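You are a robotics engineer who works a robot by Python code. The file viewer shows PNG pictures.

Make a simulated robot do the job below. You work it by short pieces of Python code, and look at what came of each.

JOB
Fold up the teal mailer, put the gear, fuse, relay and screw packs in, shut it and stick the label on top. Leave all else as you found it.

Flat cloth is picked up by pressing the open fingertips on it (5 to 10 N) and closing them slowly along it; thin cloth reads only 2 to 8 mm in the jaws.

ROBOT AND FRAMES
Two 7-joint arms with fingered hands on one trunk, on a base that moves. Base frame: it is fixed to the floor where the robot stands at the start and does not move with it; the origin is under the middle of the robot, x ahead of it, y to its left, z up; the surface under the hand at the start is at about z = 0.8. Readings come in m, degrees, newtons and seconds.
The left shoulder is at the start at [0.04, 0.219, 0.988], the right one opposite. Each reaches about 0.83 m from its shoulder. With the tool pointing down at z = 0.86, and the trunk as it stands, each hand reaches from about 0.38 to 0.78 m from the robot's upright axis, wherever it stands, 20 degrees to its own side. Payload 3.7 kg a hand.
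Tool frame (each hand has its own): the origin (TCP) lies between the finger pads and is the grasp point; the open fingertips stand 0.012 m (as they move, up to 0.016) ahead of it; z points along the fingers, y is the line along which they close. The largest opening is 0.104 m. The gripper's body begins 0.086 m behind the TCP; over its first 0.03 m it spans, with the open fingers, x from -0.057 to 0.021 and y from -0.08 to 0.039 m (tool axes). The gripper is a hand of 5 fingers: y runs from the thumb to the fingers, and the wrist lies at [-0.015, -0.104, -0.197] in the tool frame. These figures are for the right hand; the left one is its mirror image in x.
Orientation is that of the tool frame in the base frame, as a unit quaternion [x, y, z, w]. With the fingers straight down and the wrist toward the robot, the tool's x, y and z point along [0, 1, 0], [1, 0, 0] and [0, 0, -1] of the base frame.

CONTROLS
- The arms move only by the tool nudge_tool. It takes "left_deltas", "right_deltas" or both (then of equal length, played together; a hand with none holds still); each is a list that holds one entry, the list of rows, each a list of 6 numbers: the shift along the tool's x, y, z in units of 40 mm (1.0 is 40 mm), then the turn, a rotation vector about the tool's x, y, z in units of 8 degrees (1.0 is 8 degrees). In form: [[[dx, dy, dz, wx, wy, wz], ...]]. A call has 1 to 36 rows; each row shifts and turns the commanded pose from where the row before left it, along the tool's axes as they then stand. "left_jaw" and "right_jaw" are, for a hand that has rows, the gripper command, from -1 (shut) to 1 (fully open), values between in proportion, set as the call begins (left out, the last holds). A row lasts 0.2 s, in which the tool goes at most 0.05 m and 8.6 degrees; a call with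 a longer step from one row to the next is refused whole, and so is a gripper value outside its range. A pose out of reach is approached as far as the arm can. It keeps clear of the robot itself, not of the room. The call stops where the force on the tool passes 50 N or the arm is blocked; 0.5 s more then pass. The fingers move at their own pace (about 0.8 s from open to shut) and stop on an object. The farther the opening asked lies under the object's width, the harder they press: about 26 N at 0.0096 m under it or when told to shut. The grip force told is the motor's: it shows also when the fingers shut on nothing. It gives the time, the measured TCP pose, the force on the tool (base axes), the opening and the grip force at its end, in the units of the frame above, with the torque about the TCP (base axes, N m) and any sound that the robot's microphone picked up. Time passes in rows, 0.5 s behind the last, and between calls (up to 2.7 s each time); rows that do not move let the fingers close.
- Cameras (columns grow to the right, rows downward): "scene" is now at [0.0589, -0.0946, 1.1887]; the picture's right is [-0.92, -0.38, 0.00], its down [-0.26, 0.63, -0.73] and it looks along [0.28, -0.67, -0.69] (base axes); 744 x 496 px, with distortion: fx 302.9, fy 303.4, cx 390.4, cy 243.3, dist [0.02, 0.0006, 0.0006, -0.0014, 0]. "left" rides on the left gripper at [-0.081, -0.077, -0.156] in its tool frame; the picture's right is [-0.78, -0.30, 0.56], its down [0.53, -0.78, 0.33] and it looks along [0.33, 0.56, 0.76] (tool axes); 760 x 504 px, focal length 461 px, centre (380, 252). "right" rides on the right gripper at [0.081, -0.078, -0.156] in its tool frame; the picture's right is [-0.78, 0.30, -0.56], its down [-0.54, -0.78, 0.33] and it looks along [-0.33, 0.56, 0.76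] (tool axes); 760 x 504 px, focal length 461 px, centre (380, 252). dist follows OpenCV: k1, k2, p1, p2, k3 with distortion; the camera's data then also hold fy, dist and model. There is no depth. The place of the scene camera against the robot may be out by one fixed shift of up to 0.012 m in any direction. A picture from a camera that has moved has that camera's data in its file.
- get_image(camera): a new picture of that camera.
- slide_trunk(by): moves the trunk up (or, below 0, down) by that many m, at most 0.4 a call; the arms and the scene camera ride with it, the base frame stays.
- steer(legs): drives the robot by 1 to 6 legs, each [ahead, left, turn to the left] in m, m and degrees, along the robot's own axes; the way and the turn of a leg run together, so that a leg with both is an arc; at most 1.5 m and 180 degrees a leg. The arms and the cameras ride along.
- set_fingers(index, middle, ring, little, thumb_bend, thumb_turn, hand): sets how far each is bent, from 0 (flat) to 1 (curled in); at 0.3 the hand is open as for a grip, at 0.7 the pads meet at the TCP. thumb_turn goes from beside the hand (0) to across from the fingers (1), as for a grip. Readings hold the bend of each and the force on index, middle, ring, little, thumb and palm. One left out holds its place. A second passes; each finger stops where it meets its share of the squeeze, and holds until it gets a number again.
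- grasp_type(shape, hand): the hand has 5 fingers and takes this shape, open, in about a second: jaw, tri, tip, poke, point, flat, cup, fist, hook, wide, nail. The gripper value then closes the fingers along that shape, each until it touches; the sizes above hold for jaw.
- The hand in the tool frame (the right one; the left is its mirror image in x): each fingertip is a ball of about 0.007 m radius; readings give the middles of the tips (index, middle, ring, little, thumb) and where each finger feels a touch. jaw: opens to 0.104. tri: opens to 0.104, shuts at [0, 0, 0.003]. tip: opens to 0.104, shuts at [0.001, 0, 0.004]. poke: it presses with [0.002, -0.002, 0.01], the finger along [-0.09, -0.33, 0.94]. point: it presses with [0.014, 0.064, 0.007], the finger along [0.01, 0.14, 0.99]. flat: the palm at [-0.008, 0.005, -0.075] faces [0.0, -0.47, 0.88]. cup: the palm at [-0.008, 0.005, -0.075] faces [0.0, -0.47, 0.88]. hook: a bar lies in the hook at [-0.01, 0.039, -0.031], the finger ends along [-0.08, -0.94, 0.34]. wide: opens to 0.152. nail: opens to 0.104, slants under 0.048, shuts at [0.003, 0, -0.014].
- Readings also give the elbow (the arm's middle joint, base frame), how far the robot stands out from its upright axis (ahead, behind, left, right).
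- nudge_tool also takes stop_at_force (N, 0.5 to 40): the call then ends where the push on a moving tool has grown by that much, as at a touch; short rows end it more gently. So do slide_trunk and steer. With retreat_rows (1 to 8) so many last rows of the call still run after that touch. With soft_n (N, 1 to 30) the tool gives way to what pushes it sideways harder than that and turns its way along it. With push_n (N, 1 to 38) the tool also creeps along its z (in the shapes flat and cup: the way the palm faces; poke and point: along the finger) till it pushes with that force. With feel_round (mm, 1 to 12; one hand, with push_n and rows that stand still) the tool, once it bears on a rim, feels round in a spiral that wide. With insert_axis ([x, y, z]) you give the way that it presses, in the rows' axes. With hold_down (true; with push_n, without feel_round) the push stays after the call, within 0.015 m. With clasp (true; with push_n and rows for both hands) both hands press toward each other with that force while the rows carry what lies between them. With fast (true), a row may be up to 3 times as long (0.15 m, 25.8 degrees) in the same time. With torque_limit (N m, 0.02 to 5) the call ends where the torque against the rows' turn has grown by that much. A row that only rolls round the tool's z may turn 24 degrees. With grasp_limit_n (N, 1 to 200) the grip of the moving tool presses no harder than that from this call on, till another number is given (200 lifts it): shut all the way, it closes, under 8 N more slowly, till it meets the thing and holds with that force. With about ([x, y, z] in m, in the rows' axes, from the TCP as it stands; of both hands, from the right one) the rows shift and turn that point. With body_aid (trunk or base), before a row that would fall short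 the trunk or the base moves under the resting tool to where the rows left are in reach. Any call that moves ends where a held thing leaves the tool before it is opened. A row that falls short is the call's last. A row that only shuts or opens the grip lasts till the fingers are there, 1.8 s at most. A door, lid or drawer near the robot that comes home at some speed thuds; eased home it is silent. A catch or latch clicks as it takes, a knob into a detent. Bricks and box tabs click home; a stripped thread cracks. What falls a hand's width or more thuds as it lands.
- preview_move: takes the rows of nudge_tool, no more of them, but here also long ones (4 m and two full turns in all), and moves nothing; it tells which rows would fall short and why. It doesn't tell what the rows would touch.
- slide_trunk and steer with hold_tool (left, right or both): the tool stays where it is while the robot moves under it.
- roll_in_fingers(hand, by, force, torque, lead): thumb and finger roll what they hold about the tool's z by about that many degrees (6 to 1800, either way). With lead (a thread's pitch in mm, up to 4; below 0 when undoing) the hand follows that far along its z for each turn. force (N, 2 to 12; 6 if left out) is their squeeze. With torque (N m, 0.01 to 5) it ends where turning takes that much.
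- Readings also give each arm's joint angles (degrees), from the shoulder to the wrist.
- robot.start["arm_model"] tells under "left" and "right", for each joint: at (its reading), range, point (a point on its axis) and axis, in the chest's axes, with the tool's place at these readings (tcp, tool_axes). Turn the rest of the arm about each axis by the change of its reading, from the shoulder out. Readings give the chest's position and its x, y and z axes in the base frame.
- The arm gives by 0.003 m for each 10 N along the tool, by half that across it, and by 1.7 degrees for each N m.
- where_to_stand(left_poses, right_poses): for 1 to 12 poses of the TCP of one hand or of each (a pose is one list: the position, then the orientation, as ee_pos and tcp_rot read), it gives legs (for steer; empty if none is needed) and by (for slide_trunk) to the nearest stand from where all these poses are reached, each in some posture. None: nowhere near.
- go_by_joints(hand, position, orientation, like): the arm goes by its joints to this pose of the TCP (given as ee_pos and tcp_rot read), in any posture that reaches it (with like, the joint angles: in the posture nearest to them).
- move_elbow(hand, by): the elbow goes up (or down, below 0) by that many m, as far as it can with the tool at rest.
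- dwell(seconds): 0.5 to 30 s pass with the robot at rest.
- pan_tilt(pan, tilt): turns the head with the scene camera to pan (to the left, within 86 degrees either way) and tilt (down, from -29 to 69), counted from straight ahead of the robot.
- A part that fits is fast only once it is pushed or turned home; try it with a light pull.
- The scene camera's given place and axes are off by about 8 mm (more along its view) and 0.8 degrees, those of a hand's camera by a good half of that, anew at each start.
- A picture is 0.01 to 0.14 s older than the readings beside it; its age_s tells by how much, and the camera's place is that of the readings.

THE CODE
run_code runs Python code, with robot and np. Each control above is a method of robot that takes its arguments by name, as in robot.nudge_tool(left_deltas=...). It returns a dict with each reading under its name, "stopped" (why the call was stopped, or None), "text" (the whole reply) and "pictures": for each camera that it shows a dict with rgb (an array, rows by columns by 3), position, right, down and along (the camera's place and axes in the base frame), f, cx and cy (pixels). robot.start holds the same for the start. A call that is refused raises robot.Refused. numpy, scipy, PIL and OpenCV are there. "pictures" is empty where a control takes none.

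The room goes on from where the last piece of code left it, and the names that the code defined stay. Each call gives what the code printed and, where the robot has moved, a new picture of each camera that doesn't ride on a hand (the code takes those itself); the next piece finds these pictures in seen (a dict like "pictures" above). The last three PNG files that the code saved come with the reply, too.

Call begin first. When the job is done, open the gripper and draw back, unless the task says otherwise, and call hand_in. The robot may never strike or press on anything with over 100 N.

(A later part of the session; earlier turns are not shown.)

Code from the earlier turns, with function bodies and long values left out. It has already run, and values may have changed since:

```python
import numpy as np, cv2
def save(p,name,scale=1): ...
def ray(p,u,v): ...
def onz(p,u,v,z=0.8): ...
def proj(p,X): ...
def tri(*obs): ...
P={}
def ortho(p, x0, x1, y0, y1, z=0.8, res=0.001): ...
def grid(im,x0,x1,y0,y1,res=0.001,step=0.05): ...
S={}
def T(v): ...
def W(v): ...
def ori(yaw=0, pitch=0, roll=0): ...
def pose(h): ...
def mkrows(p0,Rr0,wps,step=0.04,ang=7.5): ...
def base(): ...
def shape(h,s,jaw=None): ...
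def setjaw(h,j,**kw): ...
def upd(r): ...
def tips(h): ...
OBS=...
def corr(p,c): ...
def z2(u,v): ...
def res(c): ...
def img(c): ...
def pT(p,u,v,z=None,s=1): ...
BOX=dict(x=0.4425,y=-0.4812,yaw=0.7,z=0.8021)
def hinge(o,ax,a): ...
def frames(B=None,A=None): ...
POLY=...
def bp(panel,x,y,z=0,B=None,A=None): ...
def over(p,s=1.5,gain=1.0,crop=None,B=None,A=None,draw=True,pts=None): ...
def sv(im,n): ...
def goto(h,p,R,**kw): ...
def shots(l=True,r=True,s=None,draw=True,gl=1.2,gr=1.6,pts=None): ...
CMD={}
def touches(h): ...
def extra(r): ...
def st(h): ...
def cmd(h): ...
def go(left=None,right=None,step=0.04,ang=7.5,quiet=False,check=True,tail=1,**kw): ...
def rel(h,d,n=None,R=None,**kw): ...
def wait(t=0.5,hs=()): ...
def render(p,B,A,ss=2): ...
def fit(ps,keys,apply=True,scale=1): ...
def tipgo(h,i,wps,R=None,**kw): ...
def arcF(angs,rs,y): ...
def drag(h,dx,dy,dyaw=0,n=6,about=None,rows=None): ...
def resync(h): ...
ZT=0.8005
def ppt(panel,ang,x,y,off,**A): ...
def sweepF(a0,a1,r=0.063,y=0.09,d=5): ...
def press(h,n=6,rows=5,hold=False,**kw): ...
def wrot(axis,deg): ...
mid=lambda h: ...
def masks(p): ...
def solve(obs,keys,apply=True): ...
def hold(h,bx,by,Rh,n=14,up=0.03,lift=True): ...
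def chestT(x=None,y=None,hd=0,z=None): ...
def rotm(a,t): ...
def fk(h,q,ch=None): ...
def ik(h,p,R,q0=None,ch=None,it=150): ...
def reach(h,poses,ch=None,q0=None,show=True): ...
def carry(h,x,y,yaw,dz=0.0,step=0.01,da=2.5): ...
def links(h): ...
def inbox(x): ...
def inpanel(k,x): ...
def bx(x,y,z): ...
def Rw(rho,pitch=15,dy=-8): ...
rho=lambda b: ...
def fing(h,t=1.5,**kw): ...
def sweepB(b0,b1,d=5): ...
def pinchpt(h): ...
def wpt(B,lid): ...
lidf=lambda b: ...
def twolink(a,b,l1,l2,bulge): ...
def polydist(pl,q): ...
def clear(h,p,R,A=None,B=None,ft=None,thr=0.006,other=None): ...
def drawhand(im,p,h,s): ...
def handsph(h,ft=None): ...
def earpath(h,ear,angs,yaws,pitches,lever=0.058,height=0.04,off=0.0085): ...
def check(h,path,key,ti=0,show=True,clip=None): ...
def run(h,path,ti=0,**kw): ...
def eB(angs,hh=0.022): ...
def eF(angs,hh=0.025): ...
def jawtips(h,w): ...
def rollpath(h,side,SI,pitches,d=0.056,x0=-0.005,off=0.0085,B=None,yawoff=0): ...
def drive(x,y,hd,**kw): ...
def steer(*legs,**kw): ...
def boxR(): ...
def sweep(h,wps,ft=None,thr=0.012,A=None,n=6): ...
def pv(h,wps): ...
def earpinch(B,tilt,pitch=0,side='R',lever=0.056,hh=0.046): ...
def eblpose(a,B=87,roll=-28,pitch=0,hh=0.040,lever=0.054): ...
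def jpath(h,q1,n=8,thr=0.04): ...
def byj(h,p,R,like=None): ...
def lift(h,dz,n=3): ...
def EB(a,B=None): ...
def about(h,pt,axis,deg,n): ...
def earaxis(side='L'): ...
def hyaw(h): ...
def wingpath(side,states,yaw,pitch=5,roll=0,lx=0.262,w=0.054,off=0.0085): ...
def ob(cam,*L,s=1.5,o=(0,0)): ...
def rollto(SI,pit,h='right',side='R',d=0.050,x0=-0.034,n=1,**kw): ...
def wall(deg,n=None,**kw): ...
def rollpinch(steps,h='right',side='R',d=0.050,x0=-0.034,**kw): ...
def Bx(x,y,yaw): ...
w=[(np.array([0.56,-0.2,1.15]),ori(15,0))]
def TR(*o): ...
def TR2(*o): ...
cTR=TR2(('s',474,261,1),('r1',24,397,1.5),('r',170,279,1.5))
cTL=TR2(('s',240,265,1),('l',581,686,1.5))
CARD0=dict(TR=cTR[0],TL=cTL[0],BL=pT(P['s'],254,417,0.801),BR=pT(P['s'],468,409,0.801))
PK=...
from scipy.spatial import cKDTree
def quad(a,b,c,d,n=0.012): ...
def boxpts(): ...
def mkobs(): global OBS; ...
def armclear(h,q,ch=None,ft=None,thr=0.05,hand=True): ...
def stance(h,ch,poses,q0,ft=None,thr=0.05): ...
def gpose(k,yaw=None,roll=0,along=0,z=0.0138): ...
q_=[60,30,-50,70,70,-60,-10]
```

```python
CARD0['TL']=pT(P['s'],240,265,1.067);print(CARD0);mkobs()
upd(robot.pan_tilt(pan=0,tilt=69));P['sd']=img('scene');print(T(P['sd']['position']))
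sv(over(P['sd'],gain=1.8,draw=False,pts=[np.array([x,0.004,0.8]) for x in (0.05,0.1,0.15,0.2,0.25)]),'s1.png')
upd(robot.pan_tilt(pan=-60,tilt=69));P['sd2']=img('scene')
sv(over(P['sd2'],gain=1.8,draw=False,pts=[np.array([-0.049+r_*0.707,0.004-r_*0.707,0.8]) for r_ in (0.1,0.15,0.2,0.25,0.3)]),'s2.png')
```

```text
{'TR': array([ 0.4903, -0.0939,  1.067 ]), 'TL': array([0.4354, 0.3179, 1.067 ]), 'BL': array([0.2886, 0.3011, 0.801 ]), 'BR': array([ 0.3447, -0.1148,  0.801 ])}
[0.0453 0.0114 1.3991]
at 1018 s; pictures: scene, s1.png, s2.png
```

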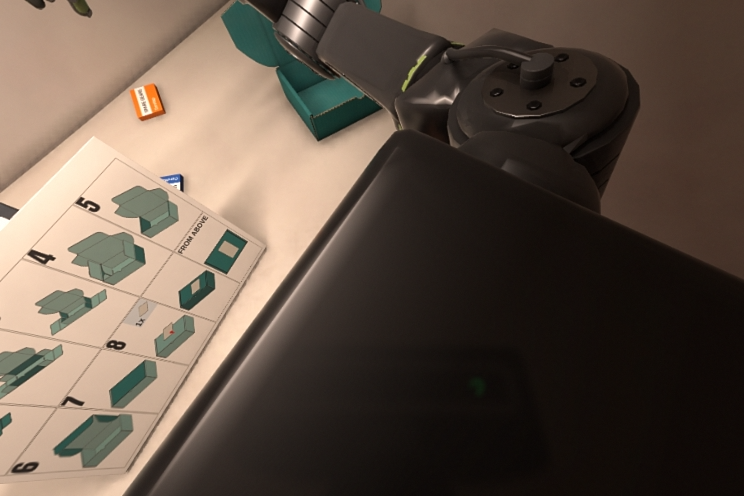

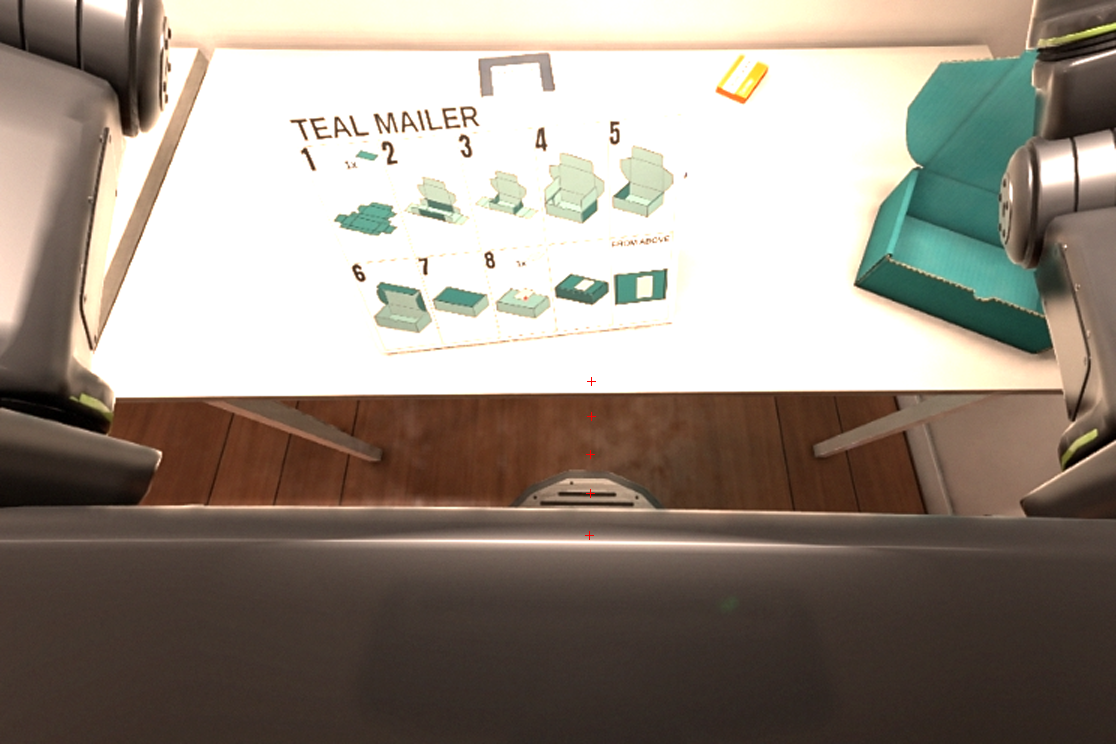

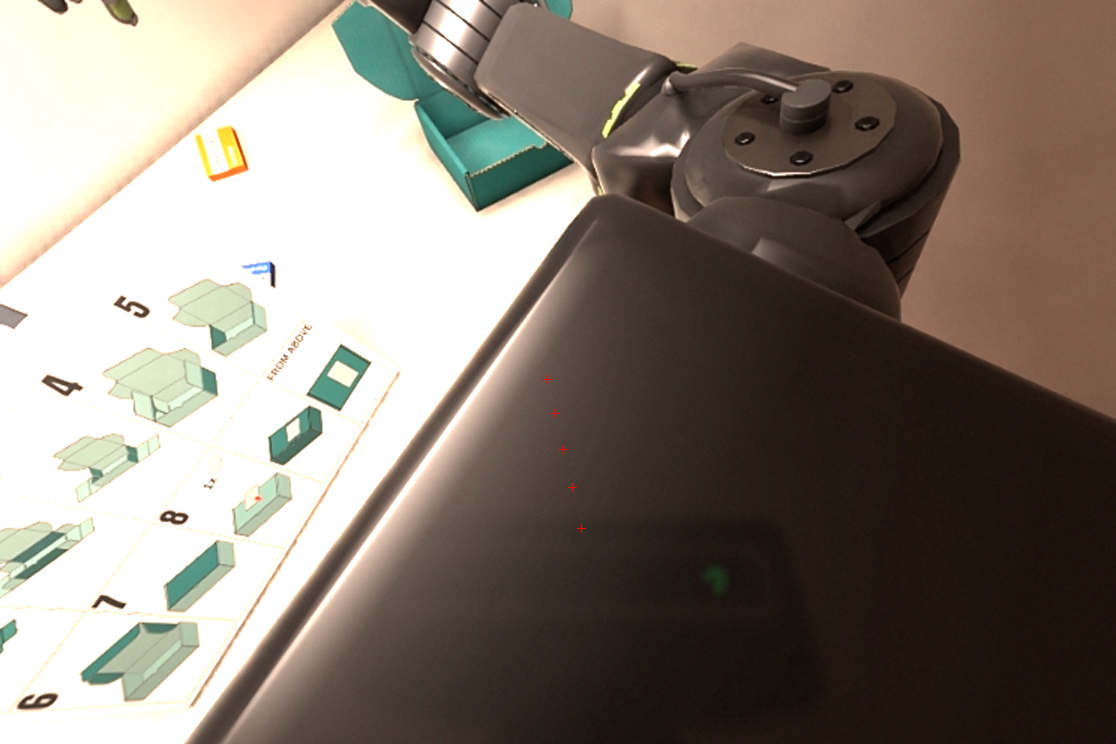

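```python
def rob():
    b=S['robot x, y, heading'];p=T([b[0],b[1],0]);return p[0],p[1],b[2]+22.3
def drivecheck(wps,hs=('left','right'),thr=0.06):
    a=np.array(rob());worst={}
    for w in wps:
        for t in np.linspace(0,1,7):
            x,y,hd=a+(np.array(w)-a)*t
            c0,R0c=chestT();x0,y0,h0=rob();Q=wrot('z',hd-h0)
            ch=(np.r_[x,y,0]+Q@(c0-[x0,y0,0]),Q@R0c)
            for h in hs:
                for k,v in armclear(h,S[h+'_joint angles'],ch,thr=thr).items():
                    worst[h[0]+':'+k]=min(v,worst.get(h[0]+':'+k,999))
        a=np.array(w)
    return worst
def drive(*wps,**kw):
    x,y,hd=rob();legs=[]
    for X,Y,H in wps:
        d=wrot('z',-(hd+H)/2)@[X-x,Y-y,0];legs.append([float(d[0]),float(d[1]),float(H-hd)]);x,y,hd=X,Y,H
    return steer(*legs,**kw)
def ac(h,thr=0.06): print('   arm',h,armclear(h,S[h+'_joint angles'],thr=thr))
upd(robot.pan_tilt(pan=-30,tilt=45))
go(left=[(np.array([0.42,0.33,1.27]),ori(15,28))],right=[(np.array([0.58,-0.28,1.17]),ori(35,0))])
ac('left');ac('right');links('left');links('right')
print(drivecheck([(-0.049,-0.12,0),(-0.049,-0.12,42),(0.03,-0.12,42)],('left',)))
```

```text
L p[0.4195 0.329  1.2687] err[-0.5 -1.  -1.3] z[ 0.45  0.12 -0.88] y[0.85 0.23 0.47] F[-0.6  0.6  1.3] w0.0494 ff[0.0, 0.0, 0.1, 0.0, 0.0, 0.0] el[0.15 0.49 1.2 ] q[71, 59, -27, 128, 45, -105, 50]
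R p[ 0.5785 -0.281   1.1703] err[-1.5 -1.   0.3] z[ 0.  0. -1.] y[0.82 0.57 0.  ] F[ 0.4 -0.2  0. ] w0.04 ff[0.1, 0.0, 0.0, 0.0, 0.0, 0.0] el[ 0.27 -0.36  1.19] q[78, 29, -23, 60, 57, -97, -23]
   arm left {}
   arm right {}
    left elbow [0.154 0.496 1.194] wrist [0.235 0.298 1.395]
    right elbow [ 0.269 -0.357  1.191] wrist [ 0.502 -0.351  1.37 ]
{}
at 1022 s; pictures: scene
```

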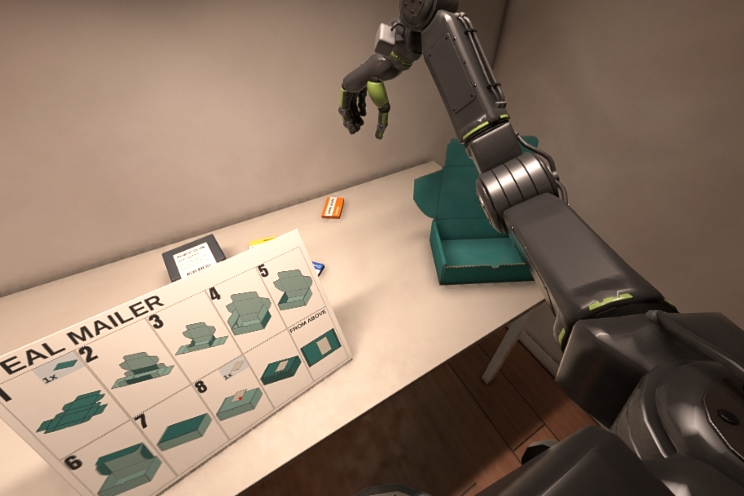

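```python
wps=[(-0.049,-0.13,0),(-0.049,-0.13,42),(0.03,-0.13,42)]
c=drivecheck(wps);print(c)
if not c or min(c.values())>35:
    drive(*wps)
    upd(robot.pan_tilt(pan=-45,tilt=45))
    pg,Rg=gpose('orange',roll=-10,along=0.008)
    w=[(np.array([0.72,-0.2,1.15]),ori(62,0,-5)),(pg+[-0.03,0,0.2],Rg)]
    print(pv('right',w));go(right=w,right_jaw=2*0.075/0.104-1);ac('right');links('right')
    shots(False,True,None,draw=False,gr=1.2)
```

```text
{}
base [ 0.0248 -0.1326] 42.5 chest z 1.2316 [0.702, 0.287, 0.564, 0.44]
every row is in reach
R p[ 0.8005 -0.2631  1.0146] err[ 1.1 -1.   0.3] z[ 0.15 -0.09 -0.99] y[0.52 0.85 0.  ] F[-1.3  0.1  0.1] w0.0738 ff[0.1, 0.1, 0.0, 0.0, 0.1, 0.1] el[ 0.46 -0.41  1.11] q[31, 60, 8, 67, 65, -79, -44]
   arm right {'hand/wall': 44}
    right elbow [ 0.458 -0.405  1.11 ] wrist [ 0.725 -0.342  1.214]
at 1032 s; pictures: scene, r.png
```

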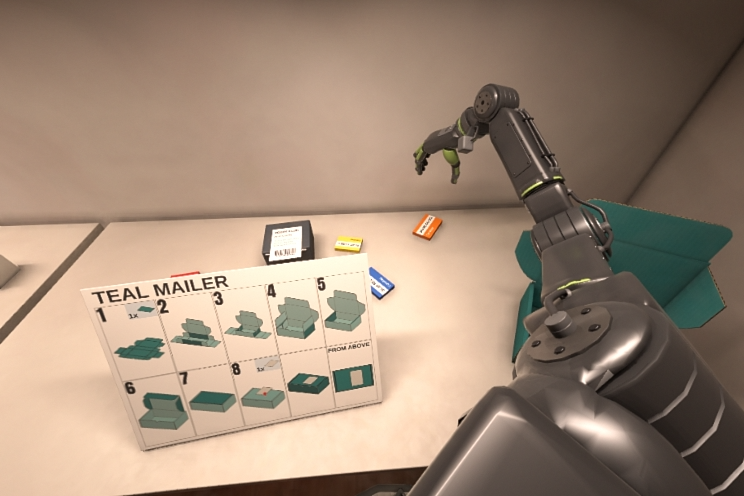

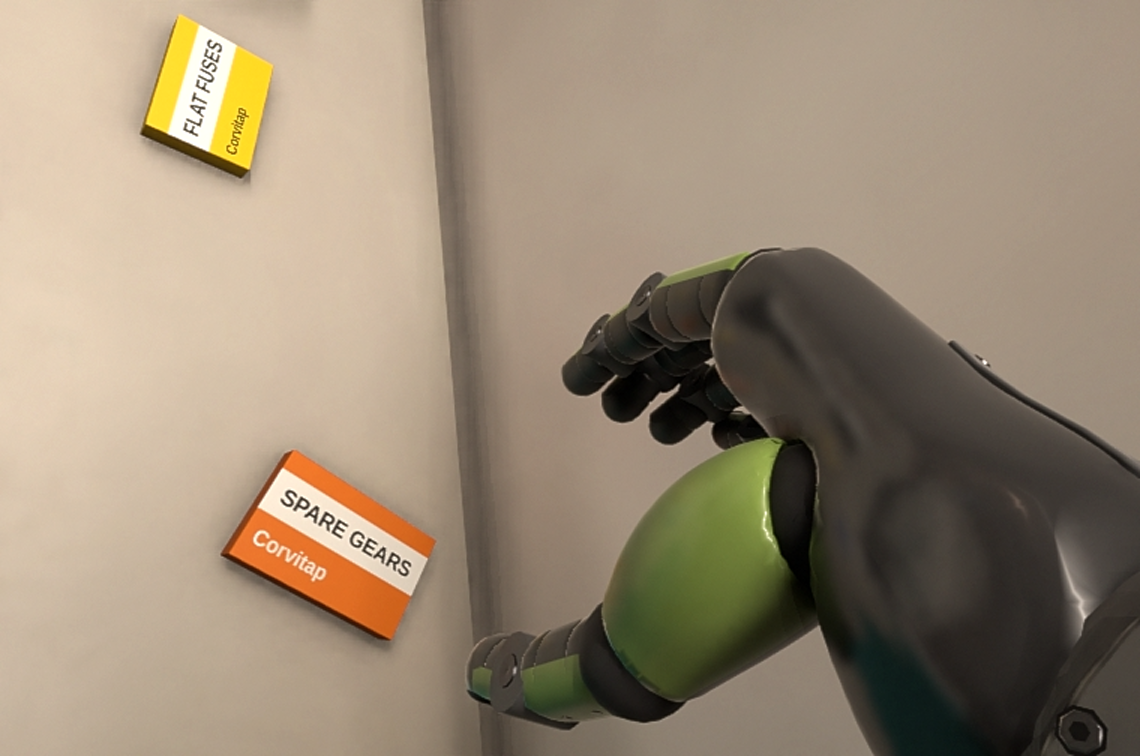

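```python
def meas(k,cam,pts,z=0.813,upd_=True):
    X=np.array([pT(P[cam],u,v,z,1.5) for u,v in pts]);d=np.roll(X,-1,0)-X;L=np.linalg.norm(d,axis=1);A=np.degrees(np.arctan2(d[:,1],d[:,0]))
    a0=PK[k]['a'];dv=((A-a0+45)%90)-45
    print(k,X.mean(0),np.round(L,4),np.round(dv,1))
    if upd_: PK[k]['c']=list(X.mean(0)[:2]);PK[k]['a']=a0+float(np.average(dv,weights=L))
for a,b in zip([(295,450),(435,538),(391,639),(228,555)],[(292,451),(360,429),(390,465),(326,494)]): print(TR(('r',*a),('r1',*b)))
meas('orange','r',[(295,450),(435,538),(391,639),(228,555)])
meas('yellow','r',[(181,14),(273,65),(246,170),(145,123)],upd_=False)
pg,Rg=gpose('orange',roll=-8,along=0.006)
c0,Rc=chestT()
q=stance('right',(c0,Rc),[(pg+[-0.008,0,0.11],Rg)],S['right_joint angles'])
q=stance('right',(c0-[0,0,0.085],Rc),[(pg+[-0.008,0,0.025],Rg),(pg,Rg)],q)
```

```text
(array([ 0.8089, -0.2158,  0.8146]), array([1.7, 1.7]))
(array([ 0.8842, -0.2654,  0.8199]), array([3., 3.]))
(array([ 0.8568, -0.3119,  0.8192]), array([0.6, 0.6]))
(array([ 0.7785, -0.2632,  0.8154]), array([0.3, 0.3]))
orange [ 0.8352 -0.2628  0.813 ] [0.0936 0.0579 0.0949 0.058 ] [ 0.2  0.4  0.2 -0.9]
yellow [ 0.7684 -0.026   0.813 ] [0.048  0.0719 0.048  0.0708] [ 0.9 -0.1 -0.4 -0.1]
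  err0.000 [ 36  53   4  49  63 -70 -56] sh [ 0.2  -0.26  1.23] el [ 0.47 -0.37  1.09] wr [ 0.76 -0.34  1.12] {'hand/wall': 19}
  err0.000 [ 36  53   4  49  63 -70 -56] sh [ 0.2  -0.26  1.15] el [ 0.47 -0.37  1.01] wr [ 0.76 -0.34  1.04] {'fore/box': 13, 'hand/wall': 19}
  err0.000 [ 39  51   2  41  63 -67 -61] sh [ 0.2  -0.26  1.15] el [ 0.47 -0.35  1.01] wr [ 0.76 -0.34  1.01] {'fore/box': 19, 'hand/wall': 11}
at 1032 s; pictures: none, as the robot has not moved
```

```python
x,y,hd=rob()
drive((x+0.012,y+0.045,hd),hold_tool='right')
r=upd(robot.move_elbow(hand='right',by=0.06));extra(r);links('right');ac('right')
c0,Rc=chestT()
q=stance('right',(c0,Rc),[(pg+[-0.008,0,0.10],Rg)],S['right_joint angles'])
q=stance('right',(c0-[0,0,0.07],Rc),[(pg+[-0.008,0,0.03],Rg),(pg,Rg)],q)
```

```text
base [ 0.0416 -0.0789] 42.0 chest z 1.232 [0.518, 0.29, 0.563, 0.706]
    right elbow [ 0.45  -0.426  1.172] wrist [ 0.728 -0.342  1.214]
   arm right {'hand/wall': 42}
  err0.000 [ 27  65  -9  51  86 -61 -57] sh [ 0.22 -0.22  1.23] el [ 0.47 -0.38  1.12] wr [ 0.76 -0.34  1.11] {'hand/wall': 19}
  err0.000 [ 27  65  -9  51  86 -61 -57] sh [ 0.22 -0.22  1.16] el [ 0.47 -0.38  1.05] wr [ 0.76 -0.34  1.04] {'fore/box': 17, 'hand/wall': 19}
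  err0.000 [ 31  61 -11  43  84 -60 -63] sh [ 0.22 -0.22  1.16] el [ 0.47 -0.36  1.04] wr [ 0.76 -0.34  1.01] {'fore/box': 20, 'hand/wall': 10}
at 1035 s; pictures: scene
```

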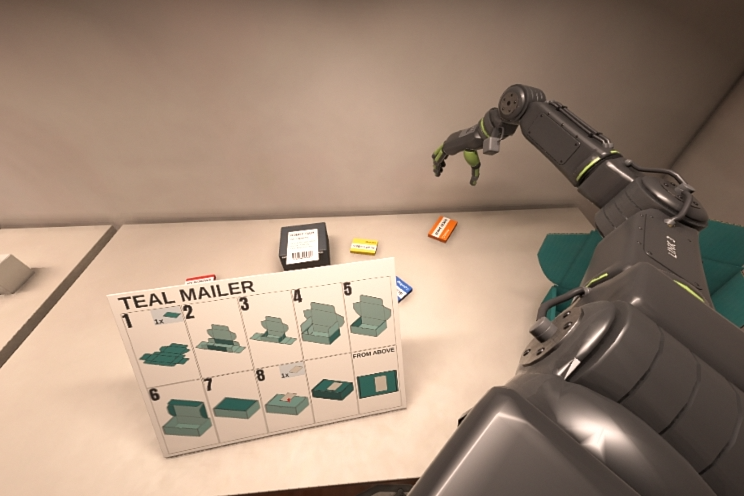

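```python
q=stance('right',(c0,Rc),[(pg+[-0.008,0,0.10],Rg),(pg+[0,0,0.04],Rg),(pg,Rg)],S['right_joint angles'])
w=[(pg+[-0.01,0,0.10],Rg),(pg+[0,0,0.035],Rg)]
t_=pv('right',w+[(pg,Rg)]);print(t_)
if 'every row' in t_:
    go(right=w[:1]);ac('right')
    go(right=w[1:]);ac('right');print(S['right_fingertips'])
    shots(False,True,None,draw=False,gr=1.2,pts=[pg])
```

```text
err0.000 [ 27  65  -9  51  86 -61 -57] sh [ 0.22 -0.22  1.23] el [ 0.47 -0.38  1.12] wr [ 0.76 -0.34  1.11] {'hand/wall': 19}
  err0.000 [ 32  58 -11  38  84 -58 -68] sh [ 0.22 -0.22  1.23] el [ 0.47 -0.35  1.1 ] wr [ 0.76 -0.34  1.05] {'hand/wall': 11}
  err0.000 [ 38  53 -12  25  84 -56 -77] sh [ 0.22 -0.22  1.23] el [ 0.48 -0.32  1.09] wr [ 0.76 -0.34  1.01] {'hand/wall': 10}
every row is in reach
R p[ 0.8217 -0.2615  0.9143] err[ 1.6 -1.8  0. ] z[ 0.12 -0.07 -0.99] y[0.52 0.85 0.  ] F[-0.7  1.4 -0.1] w0.0738 ff[0.0, 0.0, 0.0, 0.1, 0.0, 0.0] el[ 0.46 -0.38  1.12] q[25, 65, -7, 52, 85, -62, -56]
   arm right {'hand/wall': 21}
R p[ 0.8303 -0.2606  0.8472] err[ 0.2 -0.9 -2.1] z[ 0.12 -0.07 -0.99] y[0.52 0.85 0.  ] F[ 0.2 -0.5  0. ] w0.0738 ff[0.0, 0.0, 0.1, 0.0, 0.0, 0.1] el[ 0.48 -0.34  1.1 ] q[32, 57, -9, 37, 83, -58, -69]
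   arm right {'fore/box': 50, 'hand/wall': 11}
[[0.0052, 0.0438, 0.004], [-0.011, 0.0445, 0.0041], [-0.0279, 0.0443, 0.0006], [-0.0423, 0.0456, -0.0129], [0.0005, -0.045, 0.0037]]
at 1037 s; pictures: scene, r.png
```

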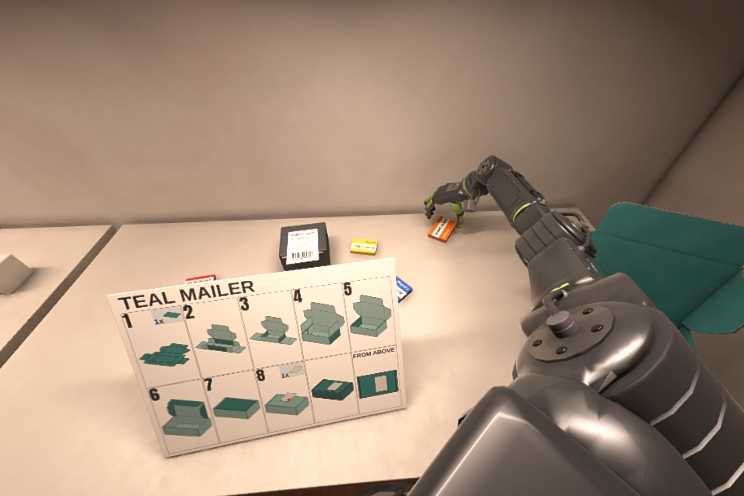

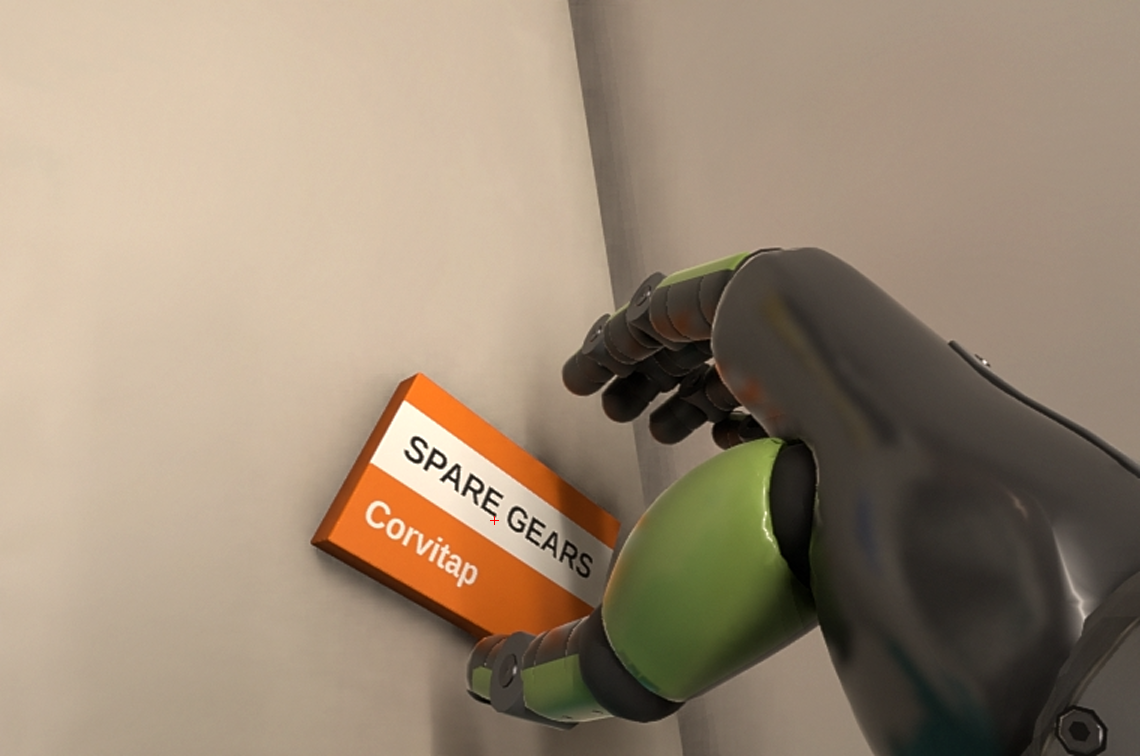

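```python
def grab(h,pg,Rg,lim=12,dz=0.003):
    go(**{h:[(pg+[0,0,dz],Rg,4)]},stop_at_force=3)
    setjaw(h,-1,grasp_limit_n=lim);wait(0.6,[h])
grab('right',pg,Rg)
if S['right_width']>0.04:
    p,R=cmd('right');go(right=[(p+[-0.005,0,0.02],R,3),(p+[-0.03,0,0.06],R,3)])
shots(False,True,None,draw=False,gr=1.2)
```

```text
R p[ 0.8292 -0.2601  0.8168] err[-0.9 -0.4 -0.5] z[ 0.12 -0.07 -0.99] y[0.52 0.85 0.  ] F[-0.6  0.2 -0.7] w0.0738 ff[0.1, 0.0, 0.0, 0.1, 0.0, 0.1] el[ 0.48 -0.33  1.09] q[35, 54, -9, 29, 83, -56, -75]
R p[ 0.8292 -0.2605  0.8174] err[-0.9 -0.8  0.1] z[ 0.12 -0.07 -0.99] y[ 0.52  0.85 -0.  ] F[-0.   0.3  0.9] w0.0515 ff[6.2, 3.4, 1.5, 0.0, 11.2, 0.1] el[ 0.48 -0.33  1.09] q[35, 54, -9, 29, 83, -56, -75]
     touch [(0, array([0.0061, 0.0291, 0.0038]), array([ 0.8397, -0.2329,  0.8127])), (1, array([-0.0102,  0.0298,  0.0059]), array([ 0.854 , -0.2408,  0.8129])), (2, array([-0.0277,  0.0291,  0.0077]), array([ 0.8687, -0.2506,  0.8135])), (4, array([ 0.0001, -0.0287,  0.0039]), array([ 0.8146, -0.2853,  0.8136]))]
R p[ 0.7995 -0.2619  0.8769] err[-0.6 -2.2 -0.4] z[ 0.12 -0.07 -0.99] y[ 0.52  0.85 -0.  ] F[-1.2 -0.3  0.1] w0.051 ff[6.1, 3.4, 1.3, 0.0, 10.3, 0.0] el[ 0.45 -0.4   1.11] q[14, 65, -4, 58, 89, -55, -55]
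     touch [(0, array([0.0065, 0.0296, 0.0043]), array([ 0.8099, -0.2336,  0.8717])), (1, array([-0.0113,  0.0286,  0.0056]), array([ 0.8246, -0.2438,  0.8729])), (2, array([-0.0273,  0.0277,  0.0082]), array([ 0.838 , -0.253 ,  0.8725])), (4, array([ 0.0008, -0.0293,  0.0053]), array([ 0.7841, -0.2869,  0.8716]))]
at 1042 s; pictures: scene, r.png
```

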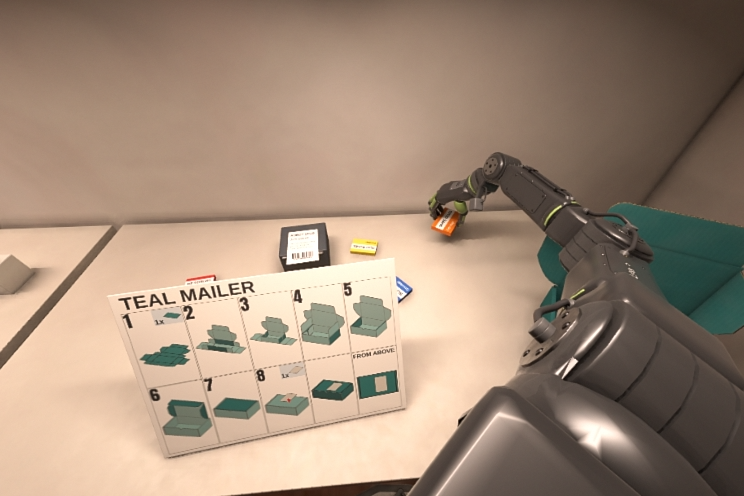

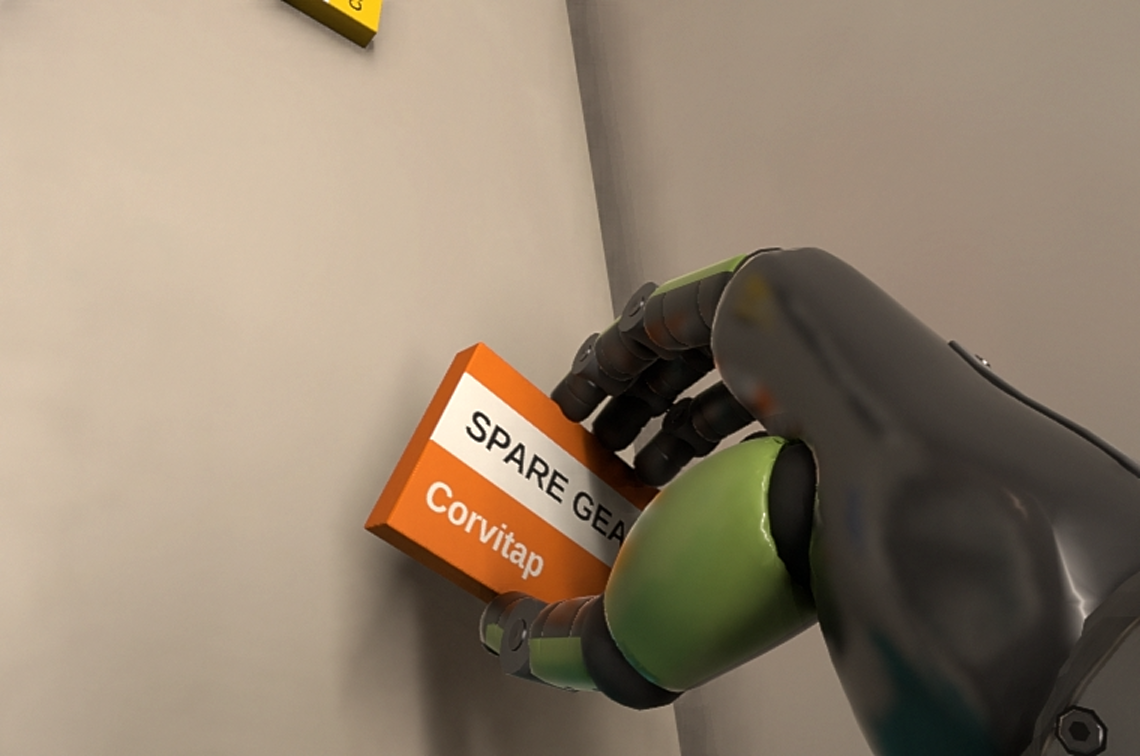

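```python
p,R=cmd('right')
go(right=[(np.r_[p[:2],0.8235],R,4)],quiet=True)
go(right=[(np.r_[p[:2],0.8172],R,3)],stop_at_force=2.5)
setjaw('right',2*0.066/0.104-1)
p,R=pose('right')
R2=ori(PK['orange']['a'],0,-4)
go(right=[(np.r_[p[:2],0.8138],R2,3)],stop_at_force=3)
setjaw('right',-1,grasp_limit_n=14);wait(0.6,['right']);ac('right')
```

```text
>> ["stopped in row 4 (right hand): the force on the tool changed by as much as was asked; the commanded pose now lies on the row's line, as far along as the tool got"]
R p[ 0.8001 -0.2593  0.8224] z[ 0.12 -0.07 -0.99] y[0.52 0.85 0.01] F[-0.7  0.   4.6] w0.042 ff[6.0, 2.9, 0.0, 0.0, 7.8, 0.1] el[ 0.45 -0.37  1.08] q[17, 59, -6, 49, 88, -52, -63]
     touch [(0, array([0.0074, 0.0279, 0.01  ]), array([ 0.8097, -0.2323,  0.8116])), (1, array([-0.0086,  0.0291,  0.0119]), array([ 0.8241, -0.2398,  0.812 ])), (4, array([-0.0042, -0.0284,  0.0108]), array([ 0.7901, -0.2864,  0.8121]))]
   >> ["stopped in row 4 (right hand): the force on the tool changed by as much as was asked; the commanded pose now lies on the row's line, as far along as the tool got"]
R p[ 0.8003 -0.259   0.8119] z[ 0.07 -0.05 -1.  ] y[ 0.52  0.85 -0.  ] F[-0.4 -0.4  0.7] w0.0666 ff[0.3, 0.0, 0.1, 0.0, 0.0, 0.0] el[ 0.46 -0.36  1.08] q[23, 57, -7, 41, 88, -56, -67]
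R p[ 0.8011 -0.2601  0.8132] z[ 0.08 -0.05 -1.  ] y[0.52 0.85 0.  ] F[-0.6  0.1  0.9] w0.0502 ff[8.4, 4.6, 1.3, 0.1, 13.7, 0.0] el[ 0.46 -0.36  1.08] q[23, 57, -7, 41, 88, -56, -67]
     touch [(0, array([0.0062, 0.0284, 0.0028]), array([ 0.8109, -0.2328,  0.8099])), (1, array([-0.0109,  0.0265,  0.0038]), array([ 0.8245, -0.2433,  0.8104])), (2, array([-0.0275,  0.0272,  0.0016]), array([ 0.8388, -0.2513,  0.8141])), (4, array([ 0.001 , -0.031 ,  0.0037]), array([ 0.7843, -0.2862,  0.8094]))]
   arm right {'fore/box': 26, 'hand/wall': 46}
at 1050 s; pictures: scene
```

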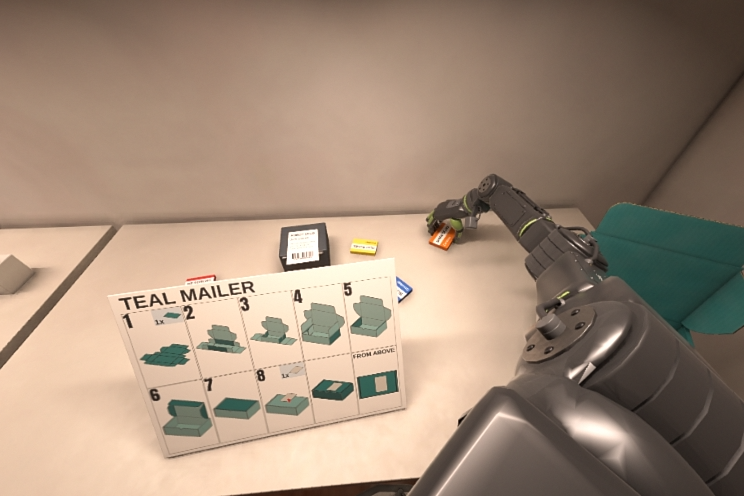

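```python
resync('right');p,R=pose('right')
go(right=[(p+[0,0,0.02],R,4)]);P['a']=img('right')
wait(4,['right']);P['b']=img('right')
sv(np.hstack([over(P[k],s=1.5,draw=False,crop=(220,190,520,450)) for k in 'ab']),'r.png')
```

```text
R p[ 0.801  -0.2601  0.8324] err[-0.1 -0.  -0.8] z[ 0.08 -0.05 -1.  ] y[0.52 0.85 0.  ] F[-0.1  0.3 -1. ] w0.0504 ff[7.7, 4.9, 1.5, 0.1, 14.1, 0.0] el[ 0.45 -0.37  1.09] q[21, 59, -6, 46, 88, -57, -64]
     touch [(0, array([0.0066, 0.0265, 0.0043]), array([ 0.8096, -0.2343,  0.8275])), (1, array([-0.0104,  0.0262,  0.0043]), array([ 0.8239, -0.2434,  0.8291])), (2, array([-0.0269,  0.0273,  0.0022]), array([ 0.8383, -0.2509,  0.8326])), (4, array([-0.0005, -0.0312,  0.0034]), array([ 0.7854, -0.2871,  0.829 ]))]
R p[ 0.801  -0.26    0.8322] err[-0.1  0.1 -1. ] z[ 0.07 -0.04 -1.  ] y[0.52 0.85 0.  ] F[-0.3 -0.1 -0.5] w0.0504 ff[7.6, 4.5, 1.2, 0.0, 13.3, 0.0] el[ 0.46 -0.37  1.09] q[21, 59, -6, 46, 88, -57, -64]
     touch [(0, array([0.0057, 0.0272, 0.0048]), array([ 0.8107, -0.2341,  0.827 ])), (1, array([-0.0108,  0.0274,  0.0046]), array([ 0.8248, -0.2425,  0.8286])), (2, array([-0.0266,  0.0272,  0.0017]), array([ 0.8379, -0.2508,  0.8329])), (4, array([ 0.001 , -0.0307,  0.0034]), array([ 0.7843, -0.2858,  0.8287]))]
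Traceback (most recent call last):
  File "code192", line 5, in <module>
    sv(np.hstack([over(P[k],s=1.5,draw=False,crop=(220,190,520,450)) for k in 'ab']),'r.png')
    ~~^^^^^^^^^^^^^^^^^^^^^^^^^^^^^^^^^^^^^^^^^^^^^^^^^^^^^^^^^^^^^^^^^^^^^^^^^^^^^^^^^^^^^^^
  File "code14", line 63, in sv
    def sv(im,n): Image.fromarray(im).save(n)
                  ~~~~~~~~~~~~~~~~~~~~~~~~^^^
ValueError: cannot write empty image
at 1056 s; pictures: scene
```

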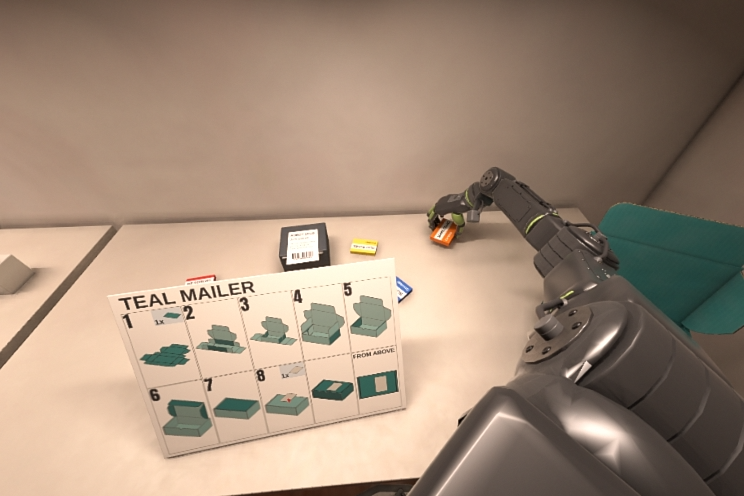

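```python
sv(np.hstack([over(P[k],s=1.5,draw=False,crop=(220,520,190,450)) for k in 'ab']),'a.png')
p,R=cmd('right')
go(right=[(p+[0,0.01,0.11],R,6)]);ac('right')
x,y,hd=rob();wps=[(x-0.23,y,hd)];c=drivecheck(wps);print(c)
if not c or min(c.values())>15:
    drive(*wps);st('right')
    Rp=ori(BOX['yaw'],0,-4);pp=bx(0.0,-0.043,0.0135)
    w=[(np.array([0.44,-0.30,0.945]),ori(25,0,-4)),(bx(-0.04,0.04,0.14),Rp),(pp+[0,0,0.10],Rp)]
    print(pv('right',w+[(pp,Rp)]),sweep('right',w+[(pp,Rp)],thr=0.02))
    stance('right',chestT(),w+[(pp,Rp)],S['right_joint angles'])
```

```text
R p[ 0.8006 -0.2506  0.9417] err[-0.5 -0.5 -1.5] z[ 0.07 -0.05 -1.  ] y[ 0.52  0.85 -0.  ] F[ 0.6 -0.6 -0.5] w0.0505 ff[7.5, 4.4, 1.1, 0.0, 13.2, 0.0] el[ 0.45 -0.4   1.13] q[19, 69, -4, 61, 88, -64, -49]
     touch [(0, array([0.0059, 0.0267, 0.004 ]), array([ 0.8098, -0.2249,  0.9372])), (1, array([-0.0109,  0.0269,  0.0036]), array([ 0.8242, -0.2335,  0.939 ])), (2, array([-0.0267,  0.0274,  0.0036]), array([ 0.8378, -0.2413,  0.9404])), (4, array([ 0.0006, -0.0312,  0.0028]), array([ 0.7839, -0.277 ,  0.9389]))]
   arm right {'hand/wall': 46}
{'r:hand/wall': 46}
base [-0.1869 -0.0812] 42.2 chest z 1.2315 [0.521, 0.291, 0.564, 0.713]
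R p[ 0.57   -0.2495  0.9436] z[ 0.07 -0.04 -1.  ] y[0.52 0.85 0.  ] F[-0.6 -0.2 -0.7] w0.05 ff[7.5, 4.7, 1.5, 0.1, 13.7, 0.0] el[ 0.23 -0.4   1.13] q[19, 69, -4, 61, 88, -64, -49]
     touch [(0, array([0.0053, 0.0277, 0.0038]), array([ 0.5803, -0.2233,  0.9394])), (1, array([-0.0111,  0.0267,  0.003 ]), array([ 0.5936, -0.2327,  0.9416])), (2, array([-0.0263,  0.0267,  0.0028]), array([ 0.6065, -0.2406,  0.9431])), (4, array([-0.0006, -0.031 ,  0.0032]), array([ 0.5545, -0.2763,  0.9404]))]
every row is in reach {'f0/base': (0, 3), 'f1/base': (2, 3), 'table:f0': (2, 3), 'f2/base': (7, 3), 'th/base': (3, 3), 'f1/B': (20, 3)}
  err0.000 [-41  55  50 108  58 -64   7] sh [-0.01 -0.22  1.23] el [ 0.09 -0.49  1.1 ] wr [ 0.35 -0.35  1.14] {}
  err0.000 [-44  44  64 103  36 -78  36] sh [-0.01 -0.22  1.23] el [ 0.04 -0.49  1.07] wr [ 0.32 -0.44  1.14] {}
  err0.000 [-45  43  69  86  42 -66  21] sh [-0.01 -0.22  1.23] el [ 0.03 -0.49  1.08] wr [ 0.32 -0.53  1.11] {'hand/box': 28}
  err0.000 [-38  40  57  75  37 -52  20] sh [-0.01 -0.22  1.23] el [ 0.03 -0.47  1.04] wr [ 0.32 -0.53  1.01] {'hand/box': 20}
at 1060 s; pictures: scene, a.png
```

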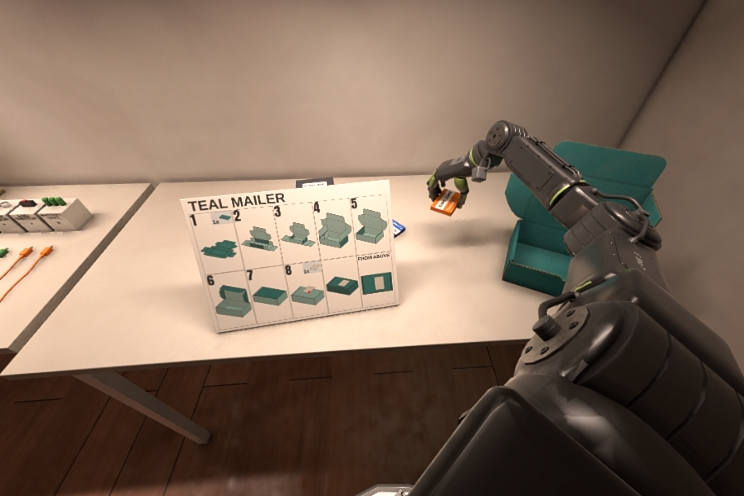

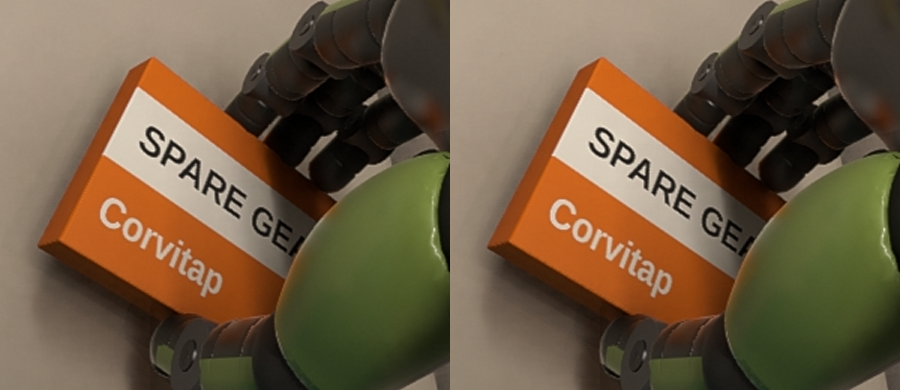

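```python
pp=bx(0.002,-0.040,0.0135)
w=[(np.array([0.44,-0.30,0.945]),ori(25,0,-4)),(bx(-0.04,0.04,0.14),Rp),(pp+[0,0,0.10],Rp)]
go(right=w,step=0.025,ang=5);ac('right')
upd(robot.pan_tilt(pan=-75,tilt=45))
shots(False,True,None)
```

```text
R p[ 0.4152 -0.5775  0.916 ] err[ 0.3 -1.3  0.4] z[-0.03 -0.07 -1.  ] y[ 0.9  -0.43  0.01] F[-0.4 -0.3 -0.5] w0.0504 ff[7.3, 4.8, 1.4, 0.0, 13.3, 0.0] el[ 0.03 -0.48  1.06] q[-42, 42, 70, 87, 39, -68, 19]
     touch [(0, array([0.0056, 0.0266, 0.0048]), array([ 0.4415, -0.5844,  0.911 ])), (1, array([-0.012 ,  0.0274,  0.0046]), array([ 0.4346, -0.6005,  0.9124])), (2, array([-0.026 ,  0.0276,  0.0036]), array([ 0.4287, -0.6131,  0.9144])), (4, array([ 0.0009, -0.0305,  0.003 ]), array([ 0.388 , -0.5637,  0.9128]))]
   arm right {'hand/box': 29}
at 1067 s; pictures: scene, r.png
```

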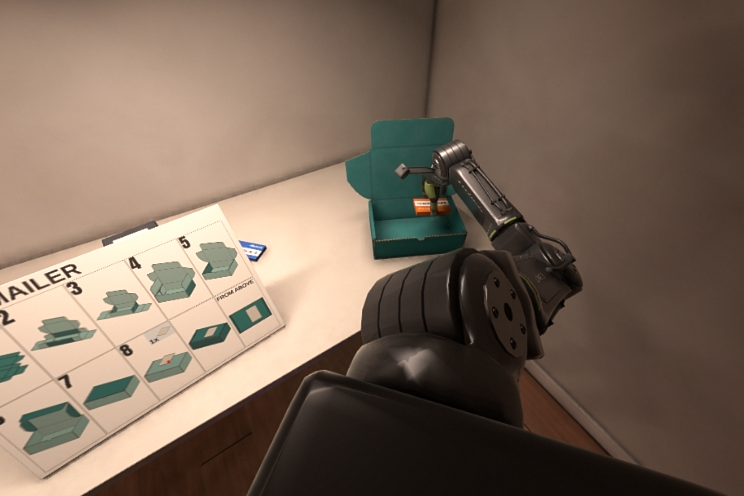

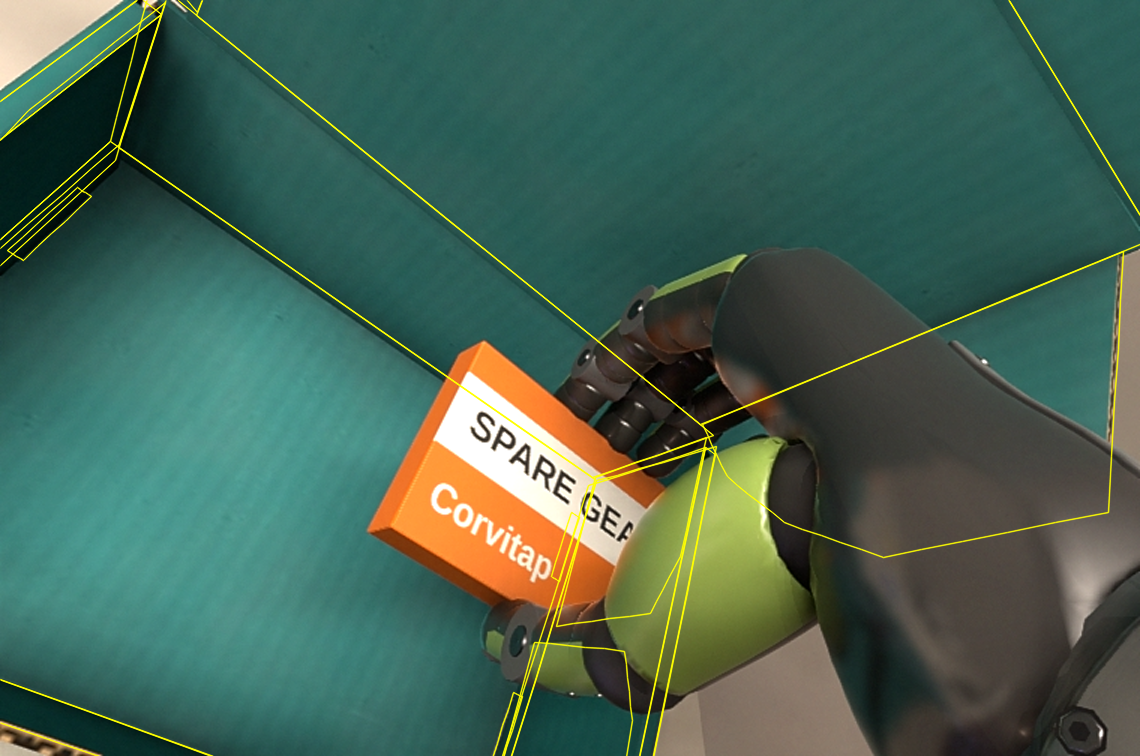

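```python
def place(h,pp,Rp,wopen,up=0.11):
    go(**{h:[(pp+[0,0,0.008],Rp,7)]},quiet=True)
    go(**{h:[(pp+[0,0,-0.004],Rp,5)]},stop_at_force=2.0)
    setjaw(h,2*wopen/0.104-1);wait(0.5,[h]);CMD.pop(h,None)
    lift(h,up,5)
pp=bx(-0.002,-0.040,0.0138)
place('right',pp,Rp,0.07)
shots(False,True,None,draw=False)
```

```text
>> ["stopped in row 5 (right hand): the force on the tool changed by as much as was asked; the commanded pose now lies on the row's line, as far along as the tool got"]
R p[ 0.41   -0.5734  0.8166] z[-0.03 -0.07 -1.  ] y[ 0.9  -0.43  0.  ] F[-1.   0.5  0.6] w0.0505 ff[7.2, 5.3, 1.9, 0.0, 14.4, 0.1] el[ 0.03 -0.46  1.03] q[-36, 38, 59, 78, 34, -55, 19]
     touch [(0, array([0.0063, 0.027 , 0.0043]), array([ 0.437 , -0.5797,  0.8119])), (1, array([-0.0103,  0.0265,  0.0043]), array([ 0.4293, -0.5944,  0.8131])), (2, array([-0.0283,  0.0268,  0.0012]), array([ 0.4219, -0.6105,  0.8175])), (4, array([ 0.0001, -0.0306,  0.0033]), array([ 0.3824, -0.5602,  0.8132]))]
R p[ 0.4102 -0.5734  0.8164] z[-0.03 -0.06 -1.  ] y[ 0.9  -0.43  0.  ] F[-0.7  0.4 -0.6] w0.07 ff[0.0, 0.1, 0.0, 0.0, 0.0, 0.0] el[ 0.03 -0.46  1.03] q[-36, 38, 59, 78, 34, -55, 19]
R p[ 0.4126 -0.5744  0.925 ] z[-0.03 -0.06 -1.  ] y[ 0.9  -0.43  0.  ] F[ 0.1 -0.2  0.3] w0.0701 ff[0.0, 0.0, 0.1, 0.0, 0.1, 0.0] el[ 0.03 -0.48  1.06] q[-42, 42, 71, 89, 39, -70, 19]
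at 1074 s; pictures: scene, r.png
```

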